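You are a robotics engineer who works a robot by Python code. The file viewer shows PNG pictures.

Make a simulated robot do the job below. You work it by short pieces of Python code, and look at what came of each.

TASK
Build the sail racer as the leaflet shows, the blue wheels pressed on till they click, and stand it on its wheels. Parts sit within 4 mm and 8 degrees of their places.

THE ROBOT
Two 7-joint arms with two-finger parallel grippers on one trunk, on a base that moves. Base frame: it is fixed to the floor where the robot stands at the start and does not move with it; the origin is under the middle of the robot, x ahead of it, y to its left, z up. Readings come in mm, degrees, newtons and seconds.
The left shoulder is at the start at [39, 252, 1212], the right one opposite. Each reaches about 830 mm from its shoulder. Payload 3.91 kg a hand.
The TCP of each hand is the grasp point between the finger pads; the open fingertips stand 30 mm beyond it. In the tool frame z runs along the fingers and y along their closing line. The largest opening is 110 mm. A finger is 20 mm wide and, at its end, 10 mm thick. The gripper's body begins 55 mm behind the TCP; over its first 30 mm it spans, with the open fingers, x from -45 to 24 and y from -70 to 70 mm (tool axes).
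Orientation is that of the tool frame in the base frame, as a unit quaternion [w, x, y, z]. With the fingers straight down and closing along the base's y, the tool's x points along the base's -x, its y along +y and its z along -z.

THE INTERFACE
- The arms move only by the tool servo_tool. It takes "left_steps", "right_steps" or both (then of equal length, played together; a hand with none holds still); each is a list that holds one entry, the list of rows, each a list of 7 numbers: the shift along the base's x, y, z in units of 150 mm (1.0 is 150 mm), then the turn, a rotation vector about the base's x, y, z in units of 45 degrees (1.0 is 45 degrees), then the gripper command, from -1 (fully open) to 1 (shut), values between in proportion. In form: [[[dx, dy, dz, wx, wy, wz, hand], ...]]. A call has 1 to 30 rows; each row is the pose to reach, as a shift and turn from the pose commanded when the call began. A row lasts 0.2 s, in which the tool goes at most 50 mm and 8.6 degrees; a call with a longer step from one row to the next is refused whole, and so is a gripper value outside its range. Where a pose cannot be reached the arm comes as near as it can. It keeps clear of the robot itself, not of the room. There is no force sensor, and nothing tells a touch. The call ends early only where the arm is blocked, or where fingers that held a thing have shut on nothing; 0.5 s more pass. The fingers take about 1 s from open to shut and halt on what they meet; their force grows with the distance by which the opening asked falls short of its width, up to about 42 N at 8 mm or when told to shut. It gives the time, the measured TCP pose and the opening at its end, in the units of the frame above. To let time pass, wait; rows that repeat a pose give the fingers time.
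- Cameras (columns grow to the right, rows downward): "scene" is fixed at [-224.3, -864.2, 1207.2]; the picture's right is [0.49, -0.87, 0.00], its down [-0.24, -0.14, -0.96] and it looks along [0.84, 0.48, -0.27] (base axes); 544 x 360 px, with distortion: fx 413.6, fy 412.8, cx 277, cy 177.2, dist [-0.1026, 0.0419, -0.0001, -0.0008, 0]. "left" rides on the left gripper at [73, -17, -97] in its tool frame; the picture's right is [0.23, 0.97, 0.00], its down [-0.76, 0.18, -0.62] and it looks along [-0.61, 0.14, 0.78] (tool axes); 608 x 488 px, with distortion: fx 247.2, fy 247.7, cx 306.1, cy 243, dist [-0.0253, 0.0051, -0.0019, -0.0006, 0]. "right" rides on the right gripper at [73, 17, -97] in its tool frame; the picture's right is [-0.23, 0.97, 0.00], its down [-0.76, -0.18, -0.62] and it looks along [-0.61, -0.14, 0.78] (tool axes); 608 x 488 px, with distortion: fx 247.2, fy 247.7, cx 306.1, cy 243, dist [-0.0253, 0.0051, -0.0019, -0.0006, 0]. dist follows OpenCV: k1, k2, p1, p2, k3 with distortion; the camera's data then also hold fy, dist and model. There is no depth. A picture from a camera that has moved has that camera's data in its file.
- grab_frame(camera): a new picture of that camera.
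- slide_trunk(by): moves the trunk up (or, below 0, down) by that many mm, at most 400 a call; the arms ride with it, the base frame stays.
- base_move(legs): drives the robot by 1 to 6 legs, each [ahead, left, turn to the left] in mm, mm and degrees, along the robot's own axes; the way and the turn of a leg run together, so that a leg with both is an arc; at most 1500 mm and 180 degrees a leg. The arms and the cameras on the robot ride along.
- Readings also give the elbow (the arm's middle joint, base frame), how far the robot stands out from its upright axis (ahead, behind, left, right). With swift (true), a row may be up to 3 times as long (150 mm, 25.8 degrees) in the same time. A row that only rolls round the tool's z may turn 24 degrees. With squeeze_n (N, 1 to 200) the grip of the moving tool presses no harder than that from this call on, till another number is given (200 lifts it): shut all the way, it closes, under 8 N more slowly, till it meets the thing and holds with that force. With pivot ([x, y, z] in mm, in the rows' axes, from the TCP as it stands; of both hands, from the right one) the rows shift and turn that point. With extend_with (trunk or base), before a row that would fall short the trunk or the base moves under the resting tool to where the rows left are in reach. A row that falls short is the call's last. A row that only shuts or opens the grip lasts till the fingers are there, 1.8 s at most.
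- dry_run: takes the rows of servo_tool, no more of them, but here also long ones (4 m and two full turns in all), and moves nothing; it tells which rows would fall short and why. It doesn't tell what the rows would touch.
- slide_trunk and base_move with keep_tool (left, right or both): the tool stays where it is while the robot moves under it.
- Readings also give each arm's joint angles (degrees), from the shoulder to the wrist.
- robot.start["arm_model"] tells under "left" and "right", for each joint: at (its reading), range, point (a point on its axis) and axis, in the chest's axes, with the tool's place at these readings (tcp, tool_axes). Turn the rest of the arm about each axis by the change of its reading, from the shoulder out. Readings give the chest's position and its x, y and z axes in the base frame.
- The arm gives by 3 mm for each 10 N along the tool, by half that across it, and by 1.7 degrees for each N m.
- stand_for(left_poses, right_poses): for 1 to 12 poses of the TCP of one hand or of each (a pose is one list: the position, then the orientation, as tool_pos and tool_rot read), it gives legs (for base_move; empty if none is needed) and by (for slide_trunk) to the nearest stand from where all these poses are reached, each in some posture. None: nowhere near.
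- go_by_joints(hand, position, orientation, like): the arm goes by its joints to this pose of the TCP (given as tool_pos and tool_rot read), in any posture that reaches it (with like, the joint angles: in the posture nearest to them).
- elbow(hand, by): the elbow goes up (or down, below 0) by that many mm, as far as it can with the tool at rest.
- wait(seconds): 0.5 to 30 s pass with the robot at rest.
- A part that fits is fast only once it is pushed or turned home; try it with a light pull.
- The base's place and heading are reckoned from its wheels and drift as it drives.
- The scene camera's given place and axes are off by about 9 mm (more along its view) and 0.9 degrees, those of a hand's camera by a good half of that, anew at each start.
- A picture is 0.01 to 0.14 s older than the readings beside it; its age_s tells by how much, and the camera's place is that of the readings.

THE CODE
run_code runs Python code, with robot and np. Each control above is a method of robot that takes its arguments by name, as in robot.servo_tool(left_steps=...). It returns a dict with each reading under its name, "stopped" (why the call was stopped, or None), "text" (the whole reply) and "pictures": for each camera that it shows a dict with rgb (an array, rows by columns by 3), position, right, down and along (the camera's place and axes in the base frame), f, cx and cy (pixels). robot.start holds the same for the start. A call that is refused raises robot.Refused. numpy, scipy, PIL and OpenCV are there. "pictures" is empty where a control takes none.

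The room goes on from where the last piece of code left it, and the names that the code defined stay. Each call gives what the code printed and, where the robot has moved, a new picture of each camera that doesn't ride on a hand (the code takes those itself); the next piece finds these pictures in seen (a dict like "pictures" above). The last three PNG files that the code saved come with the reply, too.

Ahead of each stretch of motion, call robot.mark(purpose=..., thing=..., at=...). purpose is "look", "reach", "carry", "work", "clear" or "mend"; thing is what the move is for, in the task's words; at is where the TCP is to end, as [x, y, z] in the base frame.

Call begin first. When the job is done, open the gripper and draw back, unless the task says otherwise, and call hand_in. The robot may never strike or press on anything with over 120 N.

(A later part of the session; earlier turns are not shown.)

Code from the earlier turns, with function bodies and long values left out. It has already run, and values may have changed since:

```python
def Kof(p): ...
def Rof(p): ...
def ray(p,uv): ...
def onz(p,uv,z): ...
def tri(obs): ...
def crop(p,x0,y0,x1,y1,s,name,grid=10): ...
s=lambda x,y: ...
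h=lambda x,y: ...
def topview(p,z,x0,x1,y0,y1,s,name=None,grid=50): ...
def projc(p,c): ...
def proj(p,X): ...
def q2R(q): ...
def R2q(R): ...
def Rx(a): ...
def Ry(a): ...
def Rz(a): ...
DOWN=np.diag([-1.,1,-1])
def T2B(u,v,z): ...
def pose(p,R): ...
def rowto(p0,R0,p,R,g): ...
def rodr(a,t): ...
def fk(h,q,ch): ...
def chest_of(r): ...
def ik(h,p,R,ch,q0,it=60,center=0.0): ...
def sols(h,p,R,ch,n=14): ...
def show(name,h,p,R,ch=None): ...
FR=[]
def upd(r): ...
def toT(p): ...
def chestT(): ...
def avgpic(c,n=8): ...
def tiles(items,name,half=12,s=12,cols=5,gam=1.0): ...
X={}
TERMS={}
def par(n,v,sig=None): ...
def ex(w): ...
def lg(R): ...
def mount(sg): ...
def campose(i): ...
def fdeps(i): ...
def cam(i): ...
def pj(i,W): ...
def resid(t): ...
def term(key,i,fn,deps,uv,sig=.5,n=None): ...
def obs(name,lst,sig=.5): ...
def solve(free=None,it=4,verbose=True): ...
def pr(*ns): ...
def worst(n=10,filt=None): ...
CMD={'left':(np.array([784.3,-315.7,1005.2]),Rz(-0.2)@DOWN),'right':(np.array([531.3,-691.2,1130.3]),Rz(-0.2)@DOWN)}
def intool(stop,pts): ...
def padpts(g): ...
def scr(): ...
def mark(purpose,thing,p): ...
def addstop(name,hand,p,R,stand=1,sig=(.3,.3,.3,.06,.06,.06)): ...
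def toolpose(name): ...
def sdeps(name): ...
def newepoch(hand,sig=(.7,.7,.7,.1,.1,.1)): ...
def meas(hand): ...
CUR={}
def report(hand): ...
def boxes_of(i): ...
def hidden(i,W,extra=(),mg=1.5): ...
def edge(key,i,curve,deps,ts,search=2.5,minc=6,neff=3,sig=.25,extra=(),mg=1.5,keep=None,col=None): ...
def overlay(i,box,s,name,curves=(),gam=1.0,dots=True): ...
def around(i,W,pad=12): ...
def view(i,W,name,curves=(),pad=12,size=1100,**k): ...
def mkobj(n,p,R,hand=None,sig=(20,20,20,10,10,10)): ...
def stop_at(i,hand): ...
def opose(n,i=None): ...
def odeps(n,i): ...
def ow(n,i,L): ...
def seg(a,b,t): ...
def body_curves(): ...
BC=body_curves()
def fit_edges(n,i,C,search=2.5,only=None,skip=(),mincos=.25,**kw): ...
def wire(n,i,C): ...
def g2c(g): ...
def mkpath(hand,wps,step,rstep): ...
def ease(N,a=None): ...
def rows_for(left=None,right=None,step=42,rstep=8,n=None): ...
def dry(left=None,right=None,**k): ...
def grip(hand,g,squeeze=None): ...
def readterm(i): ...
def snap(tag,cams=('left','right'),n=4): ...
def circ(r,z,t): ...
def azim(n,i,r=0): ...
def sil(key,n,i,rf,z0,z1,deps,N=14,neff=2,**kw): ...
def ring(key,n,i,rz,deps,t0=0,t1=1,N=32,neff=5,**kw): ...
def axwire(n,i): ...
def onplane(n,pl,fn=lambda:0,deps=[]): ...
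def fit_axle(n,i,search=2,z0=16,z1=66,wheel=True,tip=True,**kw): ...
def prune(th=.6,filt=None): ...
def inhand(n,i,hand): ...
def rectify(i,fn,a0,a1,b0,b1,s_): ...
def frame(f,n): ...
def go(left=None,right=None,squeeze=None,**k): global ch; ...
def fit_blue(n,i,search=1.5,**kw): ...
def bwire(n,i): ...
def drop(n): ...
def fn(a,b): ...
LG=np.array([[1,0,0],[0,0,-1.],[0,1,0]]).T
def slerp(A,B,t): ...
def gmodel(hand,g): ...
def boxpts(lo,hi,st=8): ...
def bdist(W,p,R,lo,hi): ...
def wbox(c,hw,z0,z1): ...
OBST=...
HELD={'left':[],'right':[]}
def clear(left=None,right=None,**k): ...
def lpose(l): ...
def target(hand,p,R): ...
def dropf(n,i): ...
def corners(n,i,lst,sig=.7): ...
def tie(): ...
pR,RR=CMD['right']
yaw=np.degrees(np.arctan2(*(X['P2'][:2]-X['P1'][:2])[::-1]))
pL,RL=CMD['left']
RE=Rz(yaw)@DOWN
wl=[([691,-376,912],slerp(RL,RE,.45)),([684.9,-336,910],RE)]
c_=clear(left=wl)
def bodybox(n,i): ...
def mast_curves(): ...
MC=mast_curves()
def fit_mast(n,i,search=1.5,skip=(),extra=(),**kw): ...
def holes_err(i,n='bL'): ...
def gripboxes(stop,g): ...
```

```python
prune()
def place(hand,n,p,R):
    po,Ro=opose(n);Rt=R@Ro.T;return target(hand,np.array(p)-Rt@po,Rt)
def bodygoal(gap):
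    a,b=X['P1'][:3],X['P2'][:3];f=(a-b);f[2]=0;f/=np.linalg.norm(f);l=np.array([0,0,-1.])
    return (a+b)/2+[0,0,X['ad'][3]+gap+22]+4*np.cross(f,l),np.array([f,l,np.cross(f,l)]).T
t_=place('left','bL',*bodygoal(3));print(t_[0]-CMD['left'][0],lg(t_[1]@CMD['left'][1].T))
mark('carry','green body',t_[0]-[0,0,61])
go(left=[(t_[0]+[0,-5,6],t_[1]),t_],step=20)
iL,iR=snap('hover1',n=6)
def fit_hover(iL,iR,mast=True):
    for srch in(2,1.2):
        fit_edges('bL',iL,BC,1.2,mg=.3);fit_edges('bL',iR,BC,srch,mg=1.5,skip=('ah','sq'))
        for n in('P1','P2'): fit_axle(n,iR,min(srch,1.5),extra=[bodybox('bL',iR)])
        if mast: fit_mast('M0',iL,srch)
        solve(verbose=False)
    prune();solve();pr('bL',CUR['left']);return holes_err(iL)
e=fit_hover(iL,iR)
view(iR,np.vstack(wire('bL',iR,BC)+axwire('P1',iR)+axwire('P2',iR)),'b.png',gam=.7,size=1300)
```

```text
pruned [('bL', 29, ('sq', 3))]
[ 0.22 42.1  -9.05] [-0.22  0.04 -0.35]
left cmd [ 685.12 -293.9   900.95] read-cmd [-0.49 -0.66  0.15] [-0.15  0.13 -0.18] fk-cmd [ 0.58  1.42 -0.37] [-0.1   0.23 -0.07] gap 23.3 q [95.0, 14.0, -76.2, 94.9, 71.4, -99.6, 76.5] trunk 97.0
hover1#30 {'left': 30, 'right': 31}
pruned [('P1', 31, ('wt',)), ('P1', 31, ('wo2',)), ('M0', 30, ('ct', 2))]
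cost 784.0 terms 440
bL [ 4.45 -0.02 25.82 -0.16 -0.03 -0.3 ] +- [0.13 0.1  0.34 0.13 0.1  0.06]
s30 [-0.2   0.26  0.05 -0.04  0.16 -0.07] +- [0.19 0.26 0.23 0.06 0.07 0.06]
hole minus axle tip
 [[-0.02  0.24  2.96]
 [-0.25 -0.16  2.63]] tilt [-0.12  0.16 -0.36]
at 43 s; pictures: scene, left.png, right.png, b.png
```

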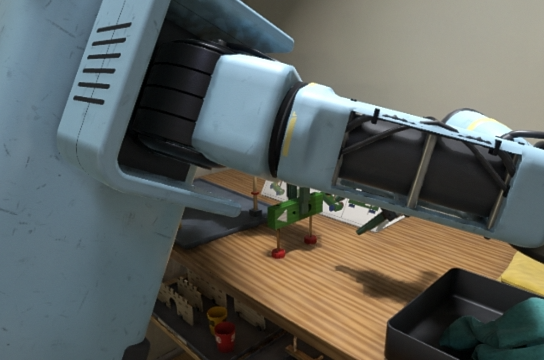

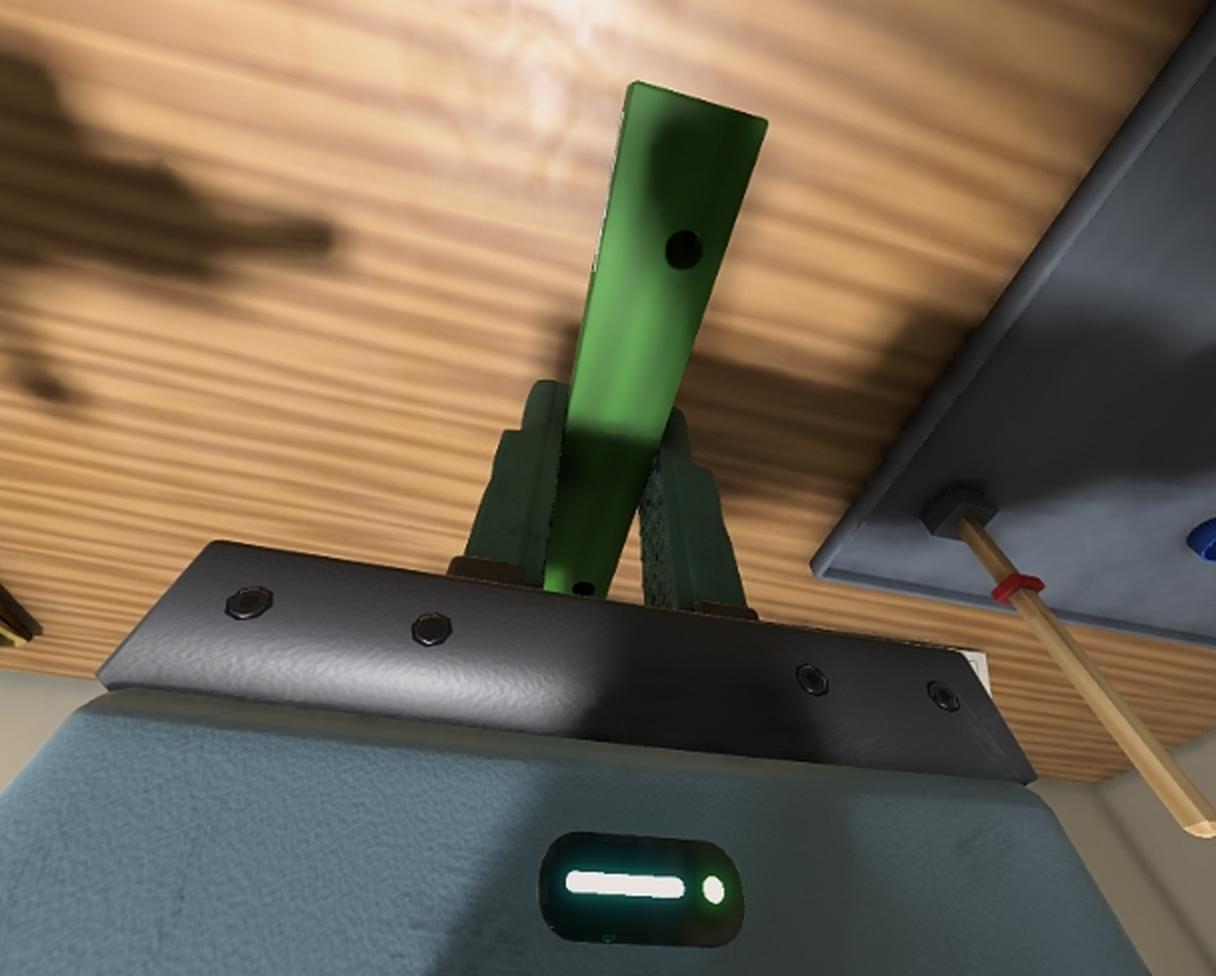

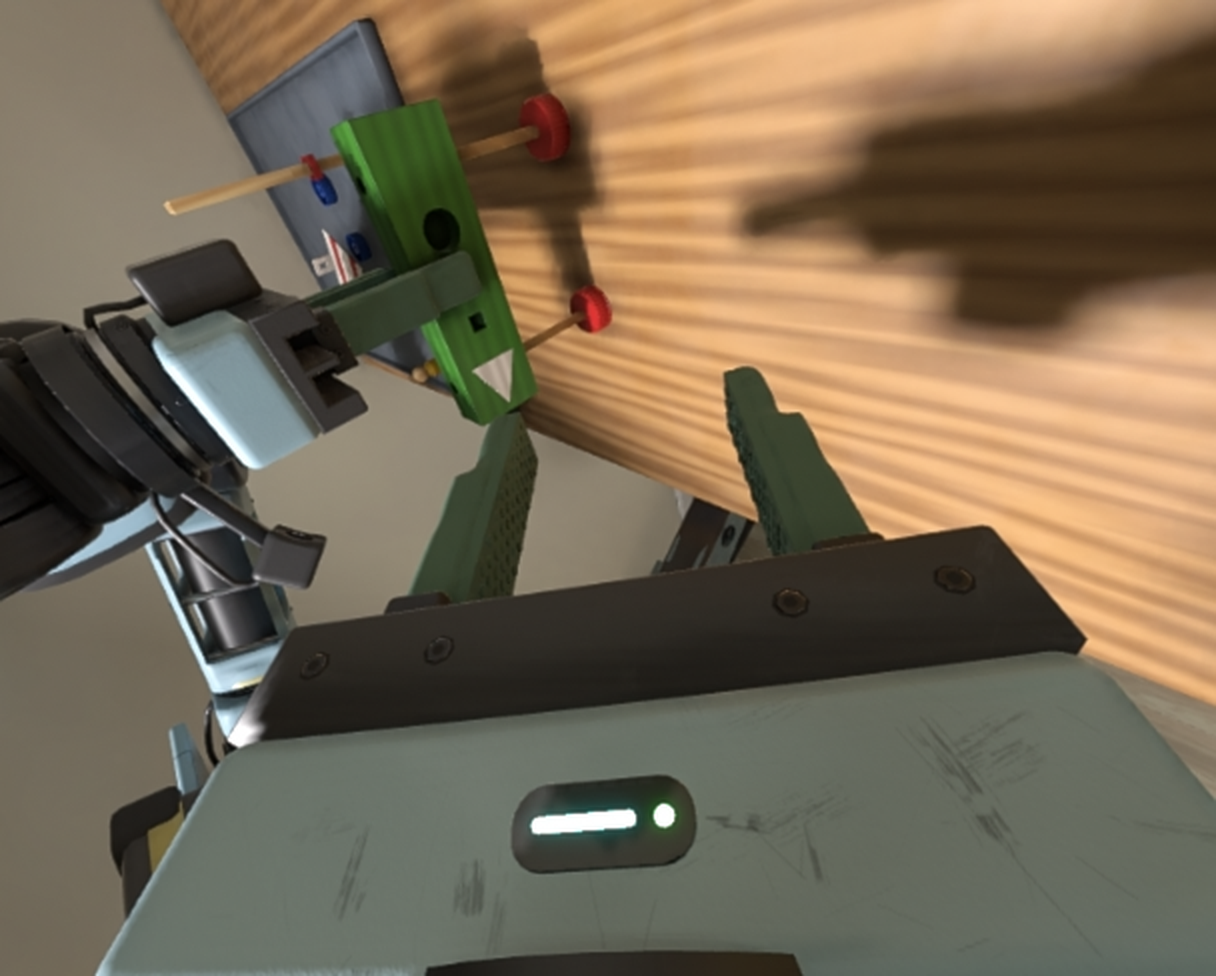

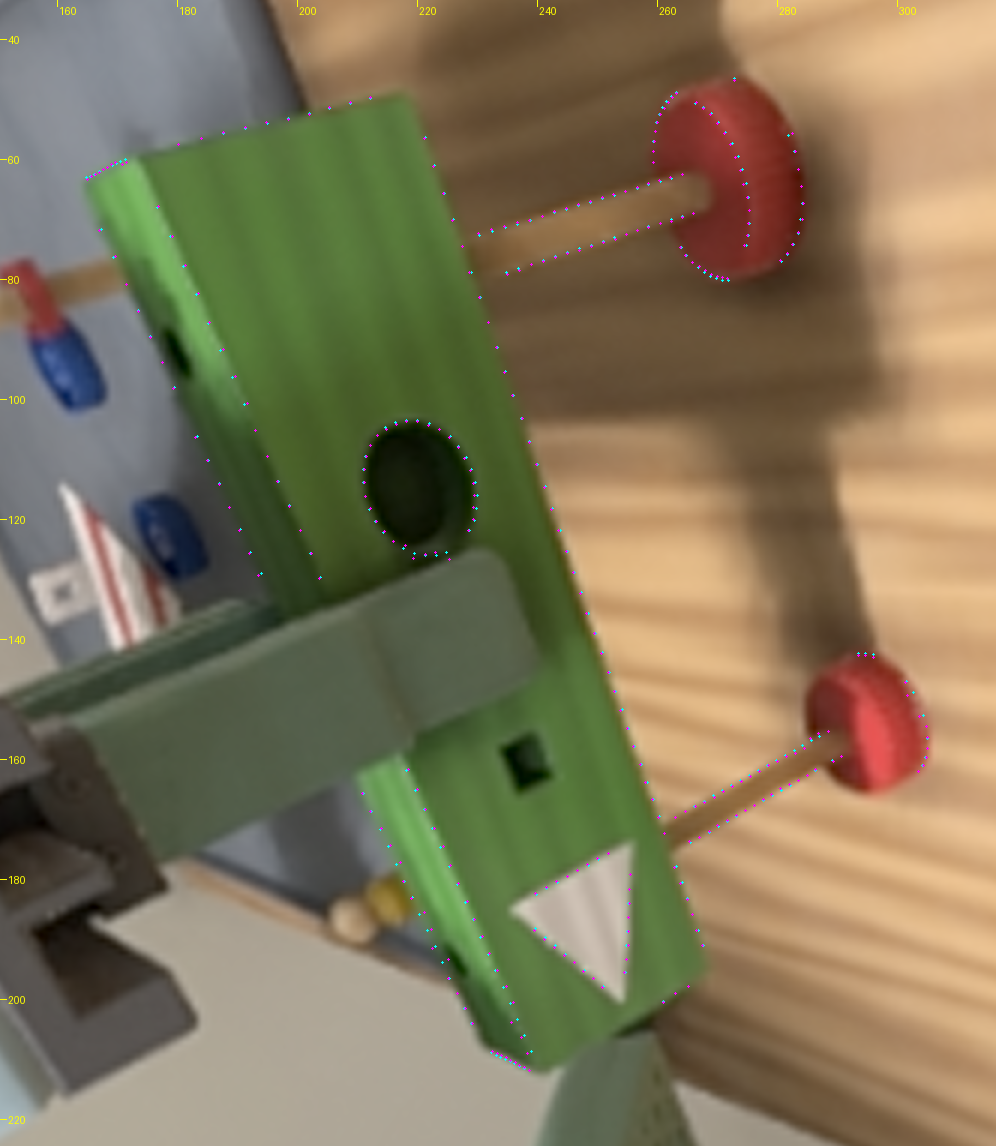

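```python
pL,RL=CMD['left']
mark('work','green body onto the red-wheel axles',pL-[0,0,61])
go(left=[(pL+[0.1,0,-9],RL)],n=5)
iL,iR=snap('in6')
e=fit_hover(iL,iR)
worst(filt=lambda k:len(k)==3 and k[1] in(iL,iR))
```

```text
left cmd [ 685.22 -293.9   891.95] read-cmd [1.13 0.53 0.25] [-0.15  0.13 -0.18] fk-cmd [1.21 1.28 0.16] [-0.11  0.09 -0.02] gap 23.3 q [94.3, 14.0, -76.7, 94.5, 70.5, -98.8, 76.2] trunk 97.0
in6#32 {'left': 32, 'right': 33}
pruned [('P1', 33, ('wt',))]
cost 859.3 terms 477
bL [ 4.47 -0.01 25.88 -0.2  -0.06 -0.29] +- [0.13 0.1  0.33 0.12 0.09 0.05]
s32 [ 0.11  0.37  0.35 -0.02  0.08 -0.02] +- [0.18 0.25 0.21 0.06 0.07 0.06]
hole minus axle tip
 [[ 0.45  0.37 -5.78]
 [ 0.15  0.07 -5.89]] tilt [-0.06  0.05 -0.33]
[(0.57, ('M0', 32, ('up', -1, 1))), (0.45, ('bL', 33, ('e', 0, -1, -1))), (0.44, ('M0', 32, ('ct', 2))), (0.41, ('P2', 33, ('wo1',))), (0.4, ('P2', 33, ('wo2',))), (0.37, ('bL', 33, ('e', 0, -1, 1))), (0.36, ('P1', 33, ('wo2',))), (0.33, ('bL', 33, ('e', 2, -1, -1))), (0.31, ('M0', 32, ('ct', 0))), (0.29, ('P2', 33, ('wt',)))] median 0.24
at 45 s; pictures: scene, left.png, right.png
```

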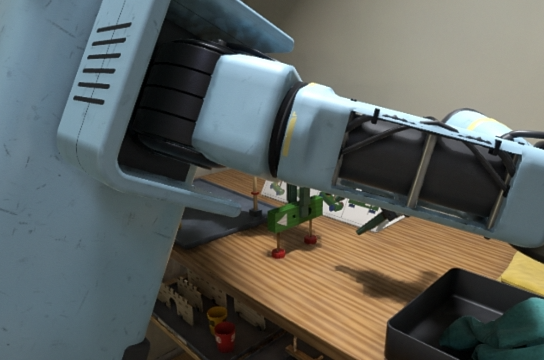

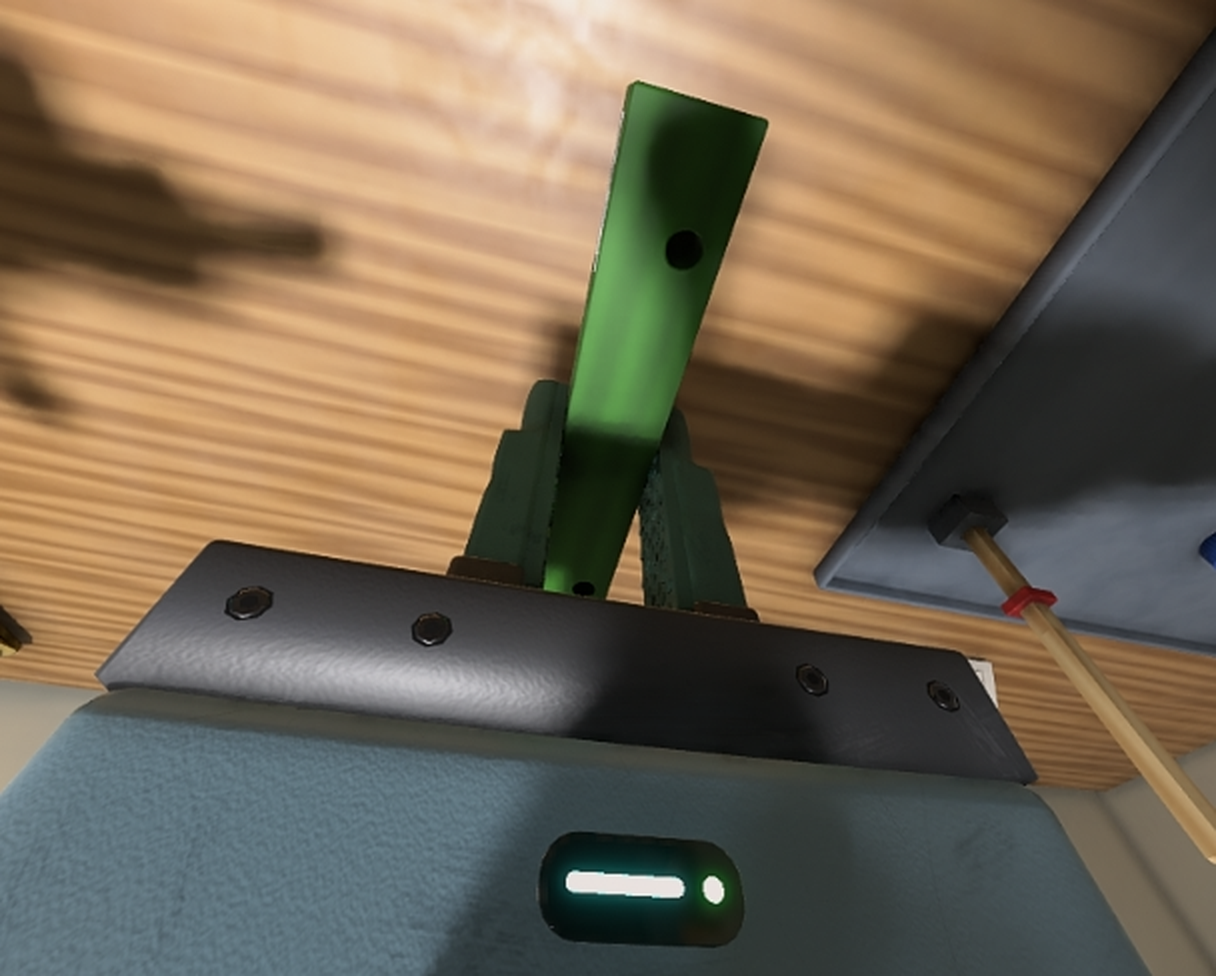

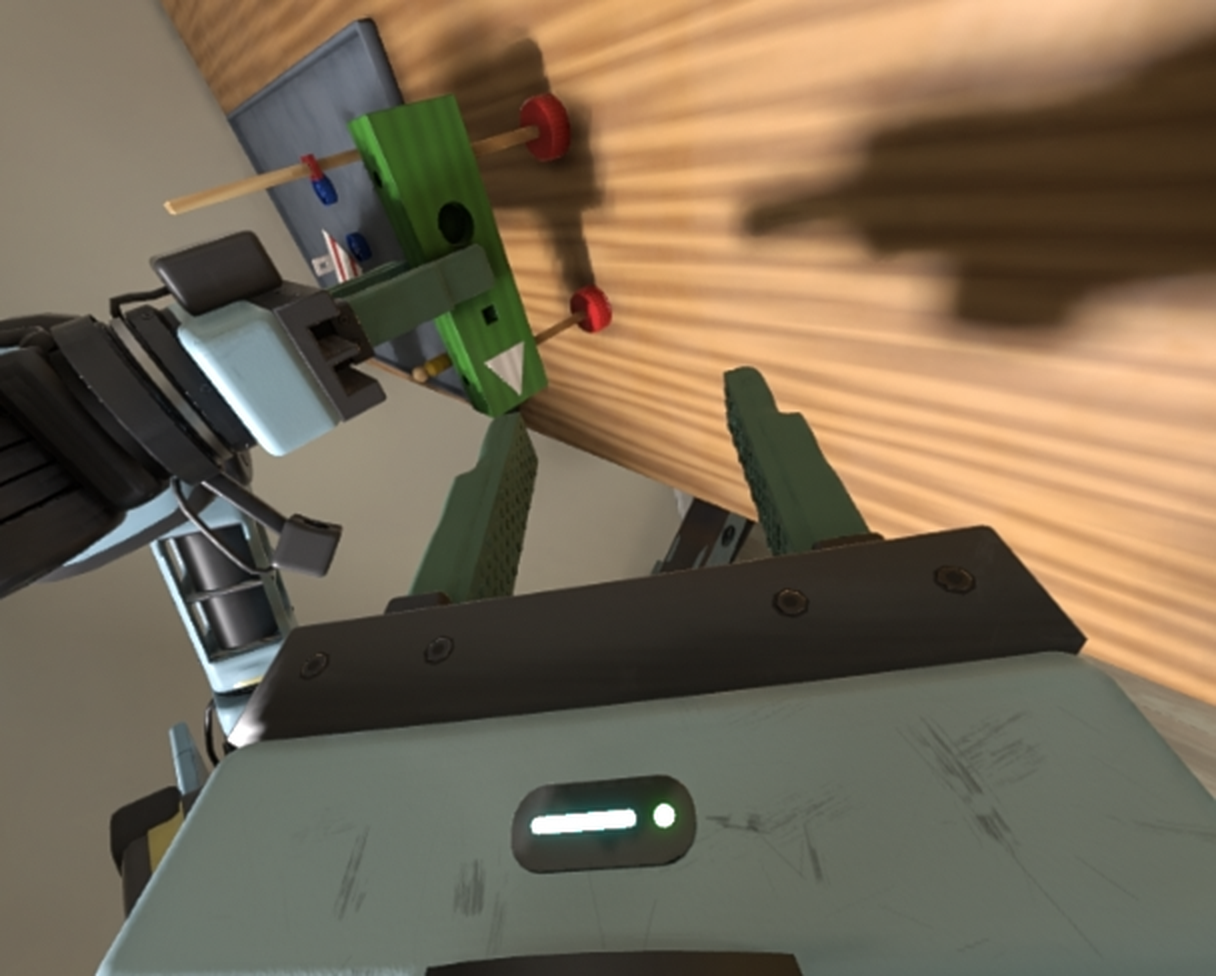

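```python
pL,RL=CMD['left']
go(left=[(pL+[-0.2,-0.2,-52.5],RL)],n=9)
iL,iR=snap('down')
```

```text
left cmd [ 685.02 -294.1   839.45] read-cmd [ 1.04  0.32 -0.25] [-0.15  0.13 -0.18] fk-cmd [ 0.95 -0.54  0.34] [-0.12  0.16 -0.1 ] gap 23.3 q [90.5, 13.9, -80.5, 91.5, 66.6, -93.3, 74.4] trunk 97.0
down#34 {'left': 34, 'right': 35}
at 47 s; pictures: scene, left.png, right.png
```

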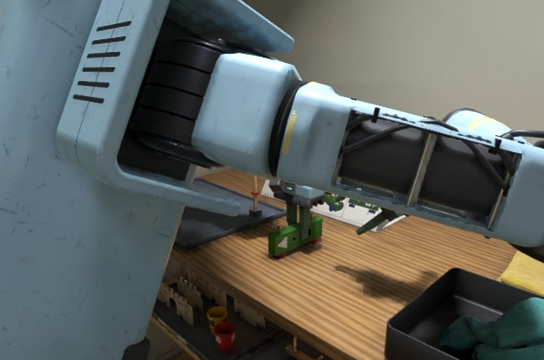

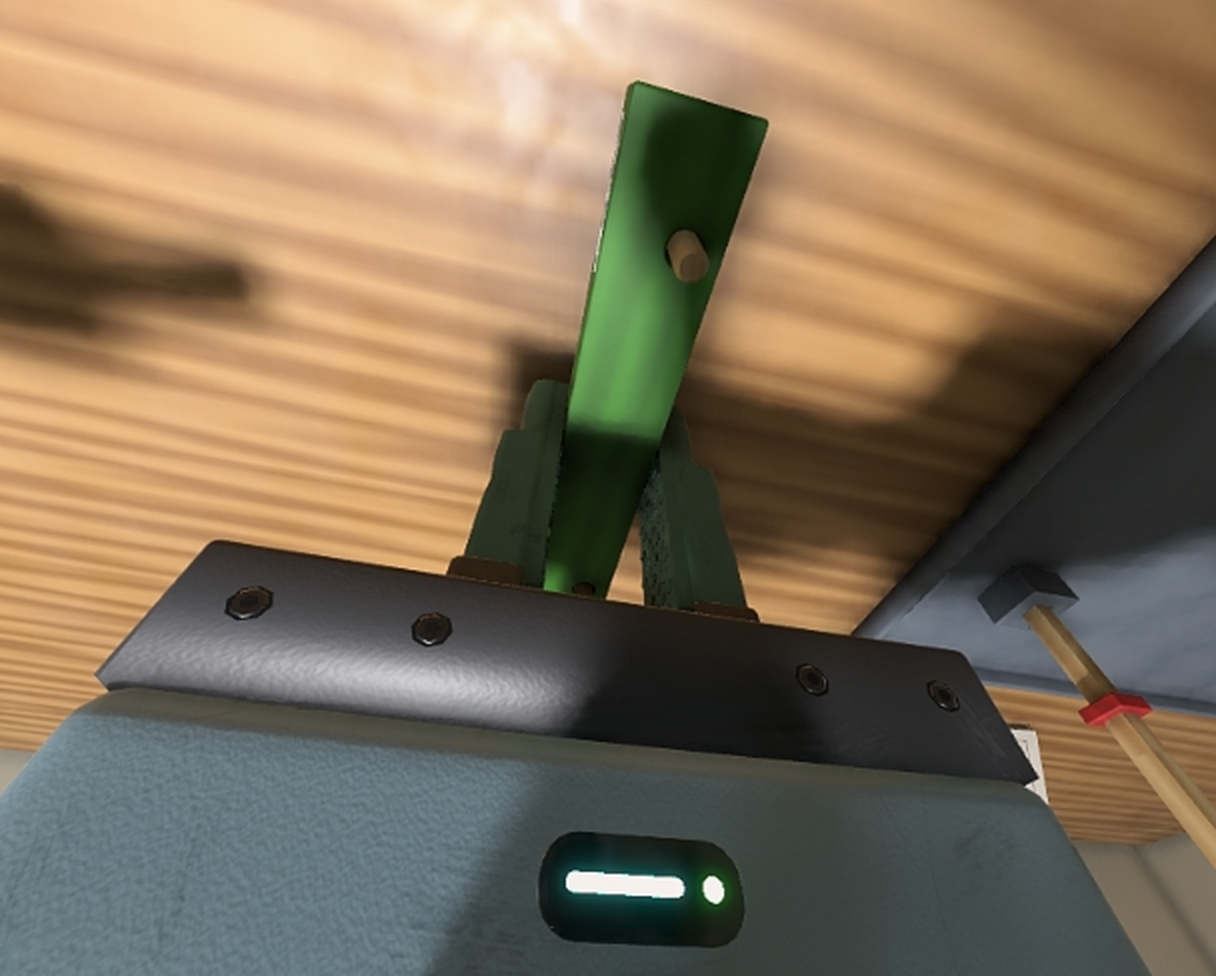

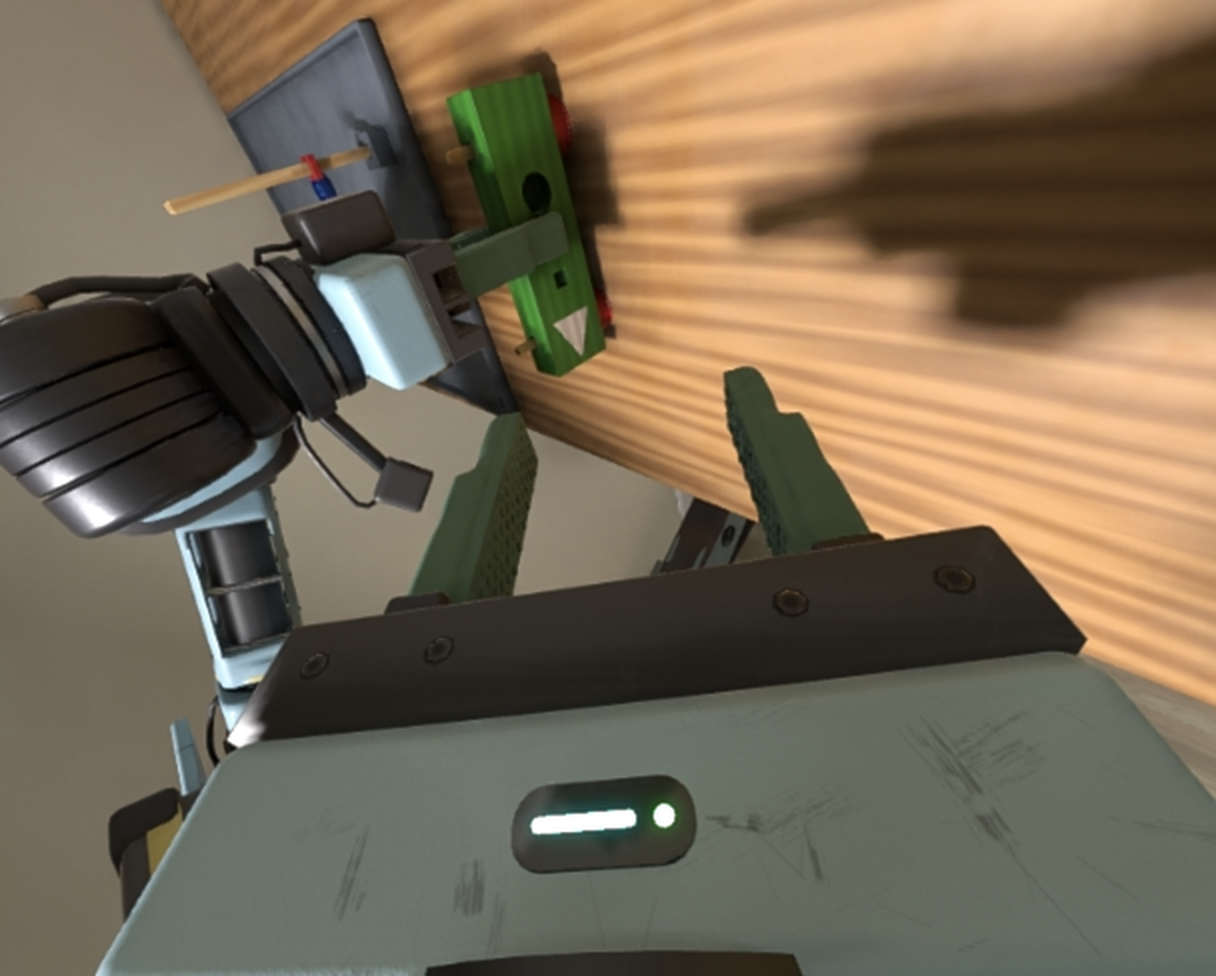

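```python
mark('clear','green body',CMD['left'][0]+[0,0,55])
grip('left',46)
iL,iR=snap('rel')
HELD['left']=[]
pb,Rb=opose('bL',iL);mkobj('b1',pb,Rb,sig=(3,3,3,.3,.3,2))
for k in'12': mkobj('Q'+k,X['P'+k][:3],np.eye(3),sig=(1,1,1,.02,.02,.02));onplane('Q'+k,'ztab')
par('tipr',1.9,.5)
def fit_stub(n,i,search=1.5,top=False,**kw):
    sil('rod',n,i,lambda:X['ad'][2],58.5,68,['ad'],search=search,N=8,**kw)
    if top: ring('top',n,i,lambda:(X['tipr'][0],X['ad'][3]),['ad','tipr'],N=16,neff=3,search=1.,minc=4,**kw)
    else: ring('tip',n,i,lambda:(X['ad'][2]-.6,X['ad'][3]),['ad'],.42,.58,N=5,neff=1.5,search=search,**kw)
for srch in(2,1.2):
    fit_edges('b1',iL,BC,srch,mg=.5,skip=('ah',));fit_edges('b1',iR,BC,srch,mg=1.5,skip=('ah','sq'))
    fit_stub('Q1',iL,srch,top=True);fit_stub('Q1',iR,srch);fit_stub('Q2',iR,srch);fit_mast('M0',iL,srch)
    solve(verbose=False)
prune();solve();pr('b1','Q1','Q2','ad','tipr','W1','W2','ztray','ztab')
view(iL,axwire('Q1',iL)[3],'a.png',gam=.6,size=700,pad=20)
OBST['body']=bodybox('b1',None)
pw=X['W1'][:3]+[0,0,31.6];pL,RL=CMD['left']
wl=[(pL+[0,0,50],RL),([672,-200,905],DOWN),([668,0,890],DOWN),(pw+[0,-3,35],DOWN),(pw+[0,0,4],DOWN)]
c_=clear(left=wl)
if dry(left=wl):
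    mark('reach','first blue wheel',pw)
    go(left=wl);iL,iR=snap('w1')
```

```text
left cmd [ 685.02 -294.1   839.45] read-cmd [ 1.33  1.05 -0.05] [-0.15  0.13 -0.18] fk-cmd [ 1.19 -0.39 -0.59] [-0.15  0.15 -0.1 ] gap 46.3 q [90.4, 13.9, -80.5, 91.4, 66.5, -93.2, 74.3] trunk 97.0
rel#36 {'left': 36, 'right': 37}
cost 918.9 terms 515
b1 [ 681.06 -293.6   813.34    0.15   -0.03   -0.11] +- [0.27 0.31 0.43 0.24 0.17 0.14]
Q1 [ 628.54 -289.46  778.74   -0.      0.     -0.  ] +- [0.28 0.31 0.33 0.02 0.02 0.02]
Q2 [ 732.76 -290.32  778.74    0.      0.     -0.  ] +- [0.29 0.6  0.33 0.02 0.02 0.02]
ad [14.7  12.71  2.99 71.16] +- [0.04 0.25 0.02 0.17]
tipr [2.19] +- [0.05]
W1 [671.11  81.17 782.56  -0.     0.    -0.  ] +- [0.3  0.28 0.39 0.02 0.02 0.02]
W2 [730.3   99.32 782.57  -0.     0.    -0.  ] +- [0.28 0.28 0.39 0.02 0.02 0.02]
ztray [782.56] +- [0.39]
ztab [778.74] +- [0.32]
clearances {('left', 'table'): (10.7, 13), ('left', 'P1'): (44.9, 3), ('left', 'P2'): (38.2, 0), ('left', 'body'): (10.4, 0), ('left', 'mast'): (29.6, 5), ('left', 'tray'): (7.2, 13)}
rows 14 every row is in reach
left cmd [671.11  81.17 818.16] read-cmd [-1.68  0.81 -0.56] [-0.02  0.11 -0.19] fk-cmd [ 0.01 -0.65  0.56] [-0.13  0.18 -0.19] gap 46.3 q [79.9, 66.5, -71.4, 104.2, 73.6, -79.9, 36.9] trunk 97.0
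w1#38 {'left': 38, 'right': 39}
at 50 s; pictures: scene, a.png, left.png, right.png
```

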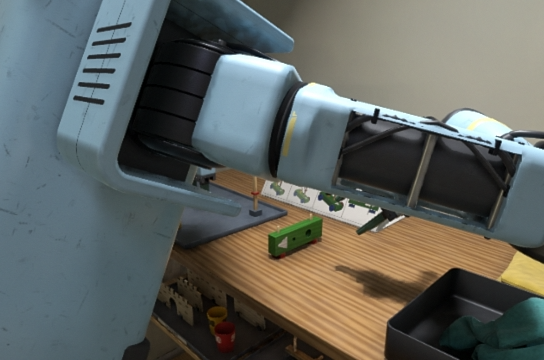

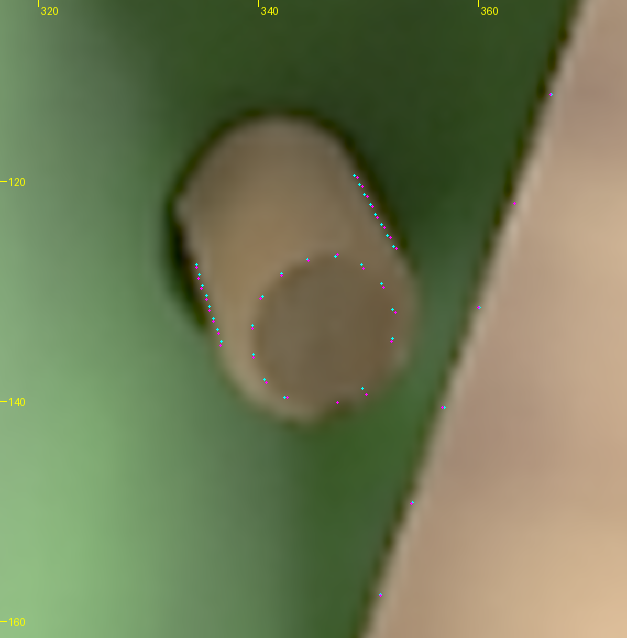

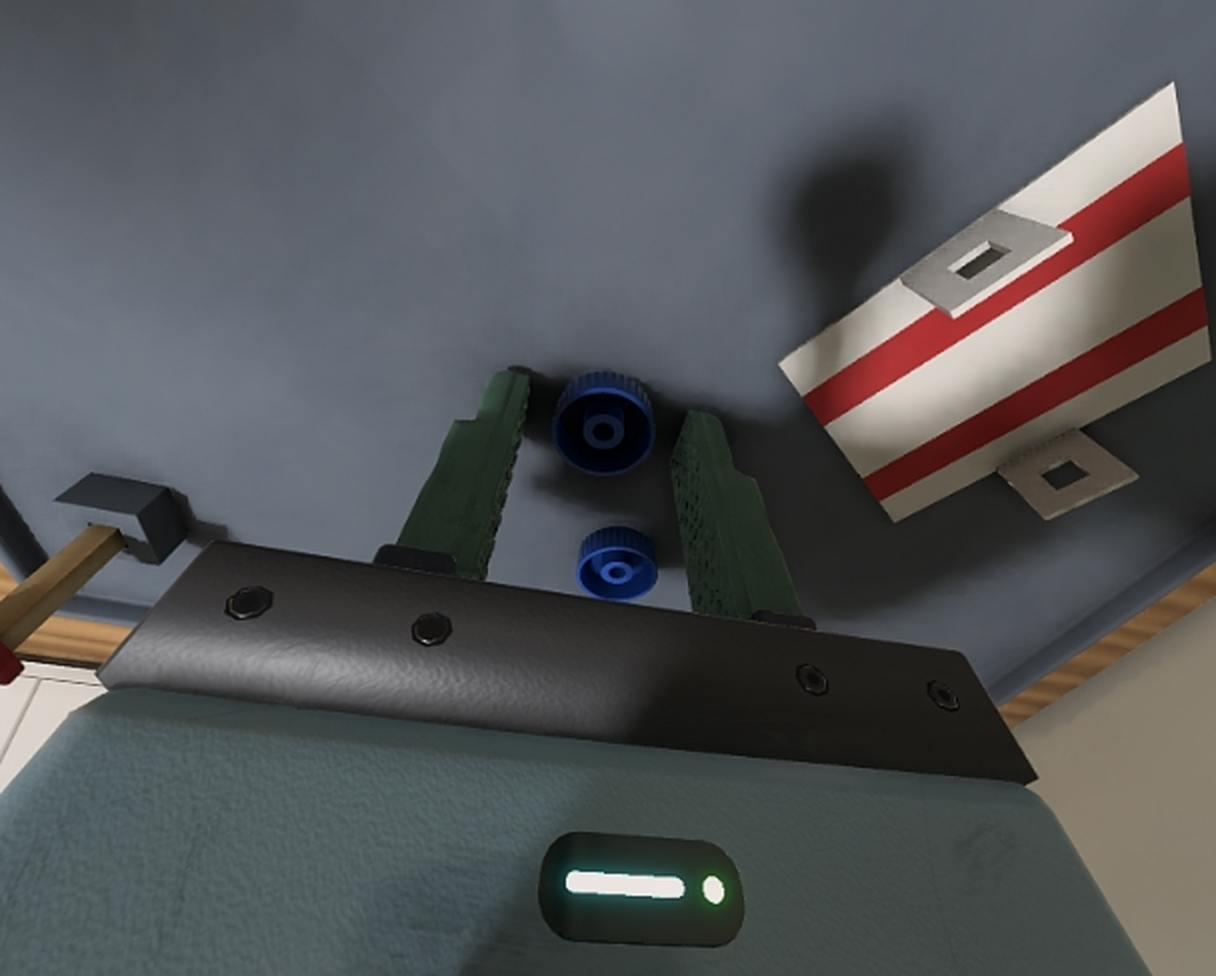

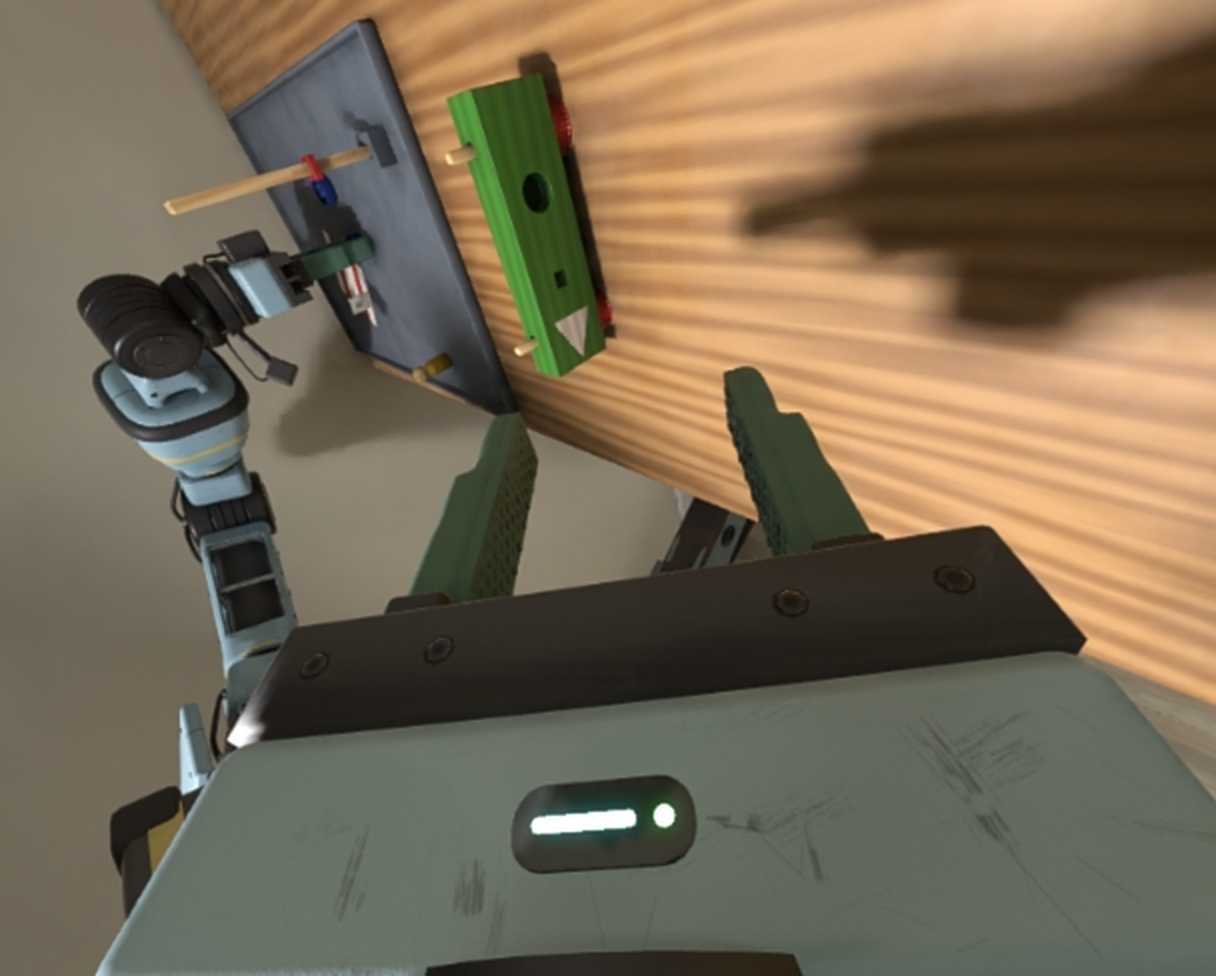

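```python
for srch in(1.5,1.):
    for n in('W1','W2'): fit_blue(n,iL,srch,minc=4)
    fit_mast('M0',iL,srch,skip=('ct','cb'))
    fit_stub('Q1',iR,srch);fit_stub('Q2',iR,srch);fit_edges('b1',iR,BC,srch,skip=('ah','sq'))
    solve(verbose=False)
prune();solve();w_=inhand('W1',iL,'left')[0];print(w_);pr('W1','W2','bw','ztray')
view(iL,np.vstack(bwire('W1',iL)),'a.png',gam=.6,size=700)
assert np.abs(w_[:2]).max()<2
t_=target('left',X['W1'][:3]+[0,0,31.2],DOWN)
go(left=[(t_[0],DOWN)],n=2);grip('left',0,200)
ig,_=snap('w1grip')
pL=CMD['left'][0];ph=X['Q2'][:3]+[0,0,X['ad'][3]+31.2+42]
wl=[(pL+[0,-2,35],DOWN),([668,0,895],DOWN),([672,-130,920],DOWN),([715,-255,925],DOWN),(ph,DOWN)]
c_=clear(left=wl)
if dry(left=wl) and c_[('left','mast')][0]>15:
    mark('carry','first blue wheel',ph-[0,0,53])
    go(left=wl);iL,iR=snap('w1hover',n=6)
```

```text
pruned [('Q1', 39, ('rod', 1))]
cost 980.0 terms 543
[-0.17 -0.07 35.02]
W1 [671.15  81.33 782.61  -0.     0.     0.  ] +- [0.25 0.24 0.38 0.02 0.02 0.02]
W2 [730.28  99.44 782.61  -0.     0.    -0.  ] +- [0.25 0.24 0.38 0.02 0.02 0.02]
bw [15.16 13.7  12.64  6.02  3.12 11.22] +- [0.04 0.04 0.22 0.04 0.04 0.23]
ztray [782.6] +- [0.37]
left cmd [671.21  81.04 814.35] read-cmd [ 0.26 -0.81  0.15] [-0.02  0.11 -0.06] fk-cmd [ 0.52 -0.75  0.88] [-0.06  0.2  -0.16] gap 46.3 q [79.7, 66.2, -71.6, 103.8, 73.3, -79.6, 36.9] trunk 97.0
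left cmd [671.21  81.04 814.35] read-cmd [ 0.26 -0.81  0.25] [-0.02  0.11 -0.19] fk-cmd [ 0.68 -0.89  0.78] [-0.15  0.12 -0.13] gap 29.1 q [79.6, 66.2, -71.5, 103.8, 73.3, -79.5, 36.9] trunk 97.0
w1grip#40 {'left': 40, 'right': 41}
clearances {('left', 'table'): (19.4, 0), ('left', 'tray'): (15.9, 0), ('left', 'mast'): (31.1, 4), ('left', 'P2'): (44.8, 11), ('left', 'body'): (57.7, 12)}
rows 13 every row is in reach
left cmd [ 732.61 -290.36  923.07] read-cmd [-0.7   0.45  0.23] [-0.02  0.11 -0.19] fk-cmd [-0.2  -0.08  0.1 ] [-0.06  0.21 -0.1 ] gap 29.1 q [99.2, 11.8, -75.2, 84.5, 73.4, -99.5, 69.4] trunk 97.0
w1hover#42 {'left': 42, 'right': 43}
at 55 s; pictures: scene, a.png, left.png, right.png
```

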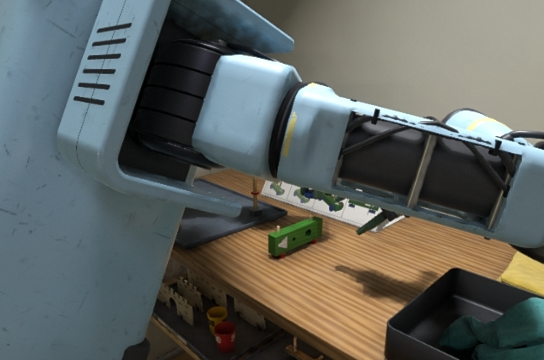

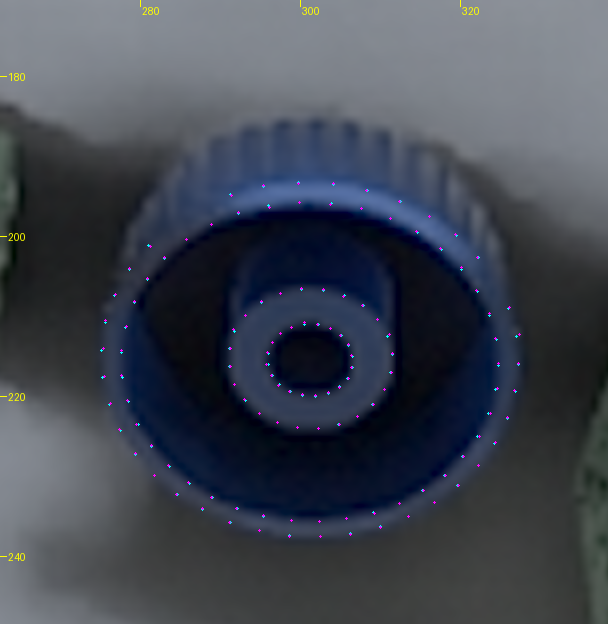

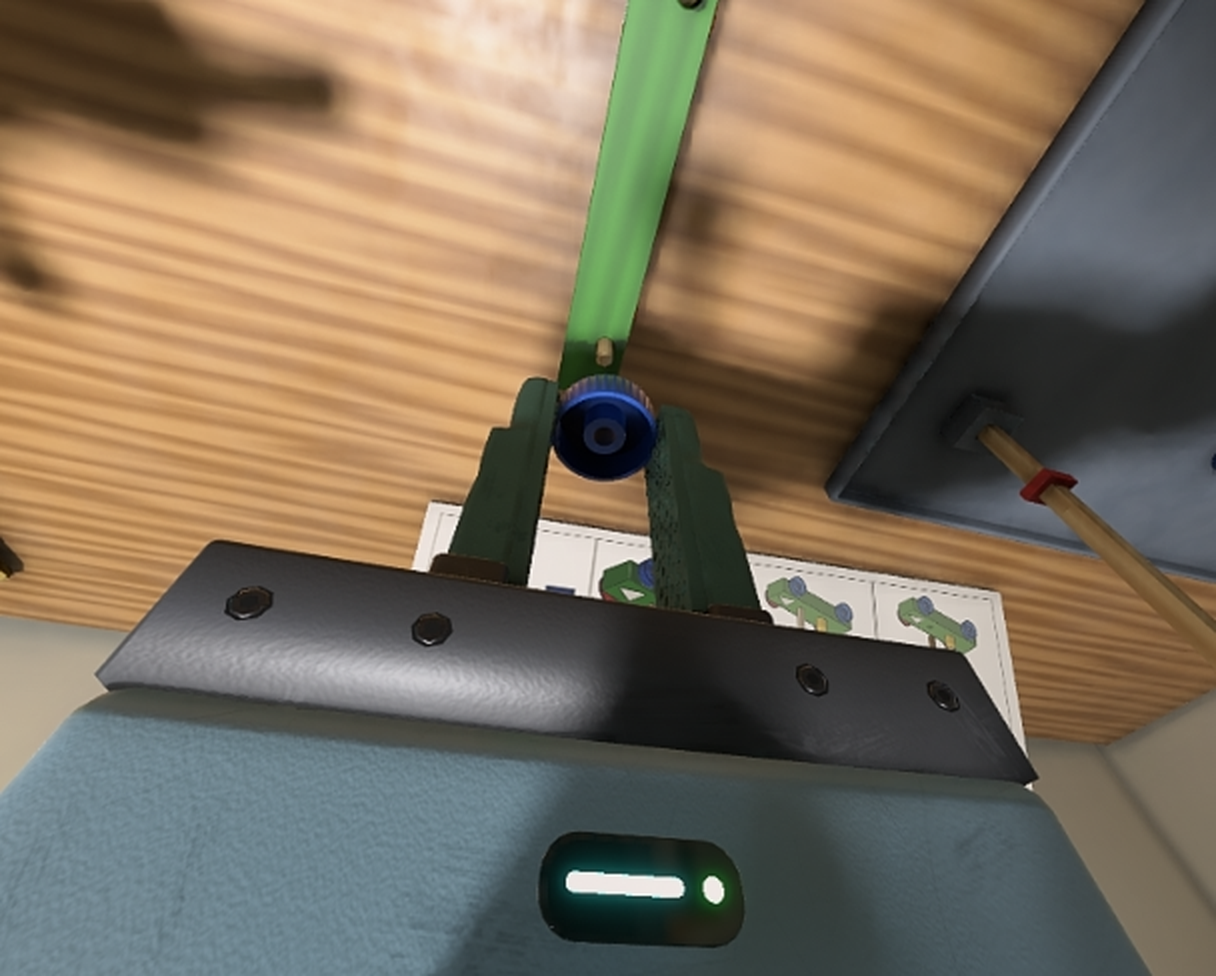

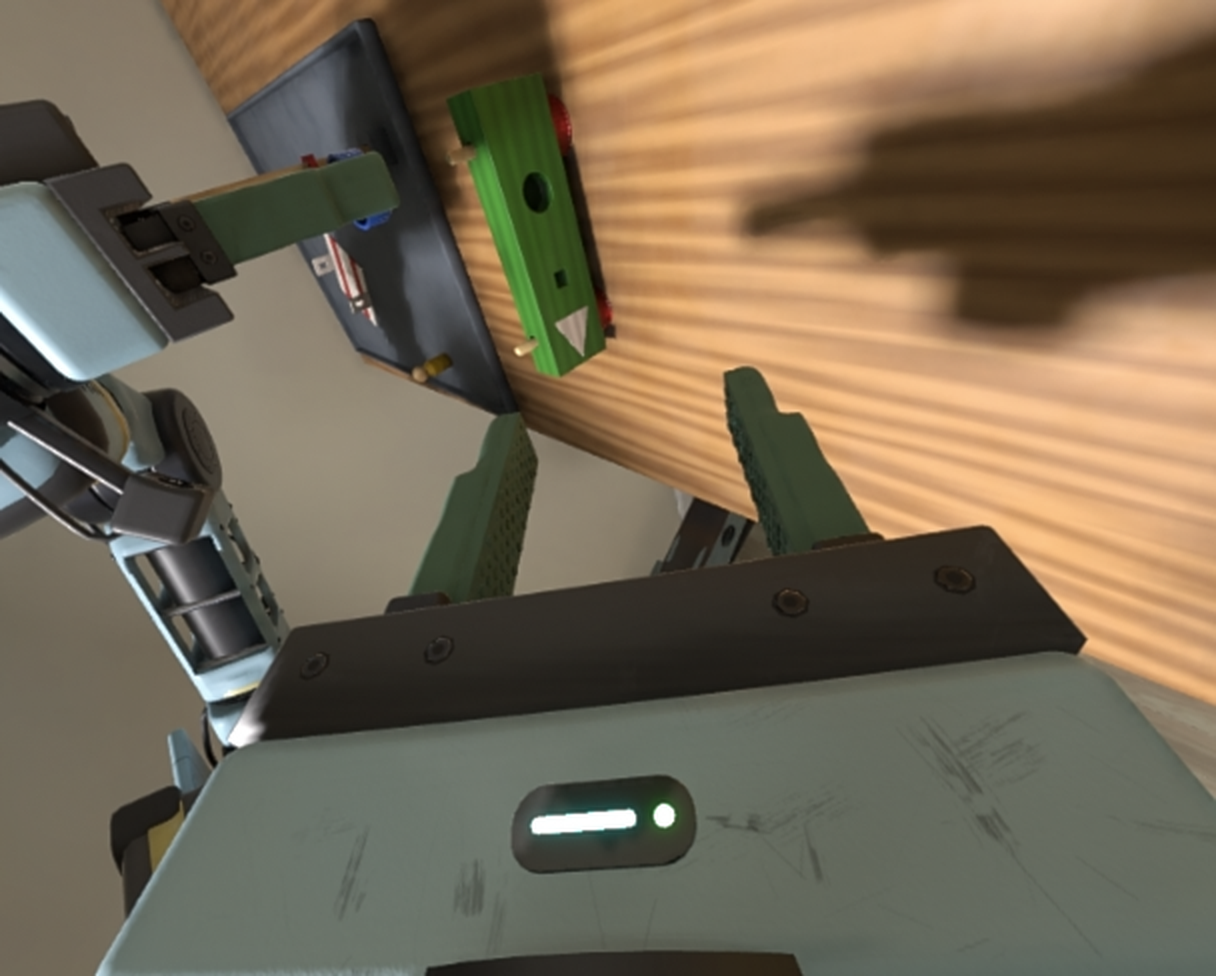

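```python
def wheelbox(n,i):
    p,R=opose(n,i);return (p,R,np.array([-15,-15,0.]),np.array([15,15,12.6]))
def heldwheel(n,ig):
    mkobj(n,[0,0,31.2],DOWN,hand='left',sig=(2,.2,1,.2,.5,.02))
    term(('on',n),None,lambda:opose(n,ig)[0][2]-X['ztray'][0],odeps(n,ig)+['ztray'],None,.15)
def fit_site(n,q,iL,iR,stubL=True,body='b1',ex_=()):
    for srch in(2,1.2):
        fit_blue(n,iL,1.2,minc=4,mg=0)
        fit_edges(body,iL,BC,srch,mg=1,skip=('ah',),extra=[wheelbox(n,iL)]+list(ex_));fit_edges(body,iR,BC,srch,skip=('ah','sq'),extra=[wheelbox(n,iR)]+list(ex_))
        if stubL: fit_stub(q,iL,srch,top=True,mg=0)
        fit_stub(q,iR,srch,extra=[wheelbox(n,iR)]);fit_mast('M0',iL,srch)
        fit_fingers(iR,'left',srch)
        solve(verbose=False)
    prune();solve()
    e=opose(n,iL)[0]-X[q][:3]-[0,0,X['ad'][3]];print('wheel bottom minus tip',e,'tilt',lg(opose(n,iL)[1]));return e
par('fing',[10,8.5,29.5],[.5,1.5,1])
def fit_fingers(i,hand,search=1.5):
    sn=stop_at(i,hand);g=FR[i]['st'][hand+'_finger_gap'];p,R=toolpose(sn);c=(campose(i)[0]-p)@R;sg=np.sign(c[1])
    for sx in(-1,1):
        yy=(lambda:X['fing'][1]) if c[0]*sx<10 else (lambda:0.)
        edge(('fing',i,(sx,)),i,lambda t,sx=sx,yy=yy:intool(sn,seg([sx*X['fing'][0],sg*(g/2+yy()),-2],[sx*X['fing'][0],sg*(g/2+yy()),24],t)),['fing']+sdeps(sn),np.linspace(0,1,12),search,neff=1,sig=.35,mg=-3)
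heldwheel('G1',ig)
obs('lfR',[(iL,h(428,501))],.7);obs('lfL',[(iL,h(1000,593))],.7)
fit_blue('G1',ig,1.2,minc=4,mg=0);fit_blue('W2',ig,1.2,minc=4)
e=fit_site('G1','Q2',iL,iR);pr('G1','Q2','fing',CUR['left'])
view(iL,np.vstack(bwire('G1',iL)+axwire('Q2',iL)[2:]),'a.png',gam=.6,size=900)
def wheelgoal(q,gap): return X[q][:3]+[0,0,X['ad'][3]+gap],np.eye(3)
t_=place('left','G1',*wheelgoal('Q2',2));print(t_[0]-CMD['left'][0],lg(t_[1]@DOWN))
assert np.abs(e[:2]).max()<3
go(left=[t_],step=20)
iL,iR=snap('w1near',n=6)
e=fit_site('G1','Q2',iL,iR,stubL=False);pr('G1','Q2',CUR['left'])
view(iR,np.vstack(bwire('G1',iR)+wire('b1',iR,BC)),'right.png',gam=.6,size=1200)
```

```text
pruned [('G1', 40, ('ro',)), ('Q2', 43, ('rod', -1)), ('fing', 43, (-1,)), ('fing', 43, (1,))]
cost 1099.6 terms 589
wheel bottom minus tip [-0.98  0.46 41.28] tilt [-0.03  0.12 -0.09]
G1 [ 0.71  0.04 31.35 -0.02 -0.04 -0.  ] +- [0.23 0.09 0.39 0.19 0.36 0.02]
Q2 [ 732.58 -290.11  778.75   -0.     -0.      0.  ] +- [0.22 0.23 0.31 0.02 0.02 0.02]
fing [10.19  8.41 29.5 ] +- [0.19 1.48 1.  ]
s42 [-0.52  0.45 -0.21 -0.03  0.15 -0.05] +- [0.22 0.23 0.25 0.06 0.07 0.06]
[  0.91  -0.47 -39.28] [ 0.03 -0.12  0.09]
left cmd [ 733.52 -290.84  883.78] read-cmd [0.48 0.97 1.02] [-0.05  0.23 -0.28] fk-cmd [ 0.52 -0.05  1.01] [-0.16  0.18 -0.24] gap 29.1 q [95.9, 11.6, -76.9, 82.8, 70.2, -96.1, 68.0] trunk 97.0
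w1near#44 {'left': 44, 'right': 45}
pruned [('M0', 36, ('cb', 3)), ('b1', 44, ('e', 0, -1, 1))]
cost 1171.8 terms 617
wheel bottom minus tip [0.4  0.2  2.56] tilt [-0.05  0.07 -0.06]
G1 [ 0.74  0.06 31.37 -0.04  0.01 -0.  ] +- [0.22 0.08 0.39 0.18 0.32 0.02]
Q2 [ 732.56 -290.15  778.75   -0.     -0.      0.  ] +- [0.21 0.22 0.31 0.02 0.02 0.02]
s44 [-0.1   0.58  0.32 -0.1   0.16 -0.11] +- [0.2  0.2  0.26 0.07 0.07 0.06]
at 56 s; pictures: scene, a.png, left.png, right.png
```

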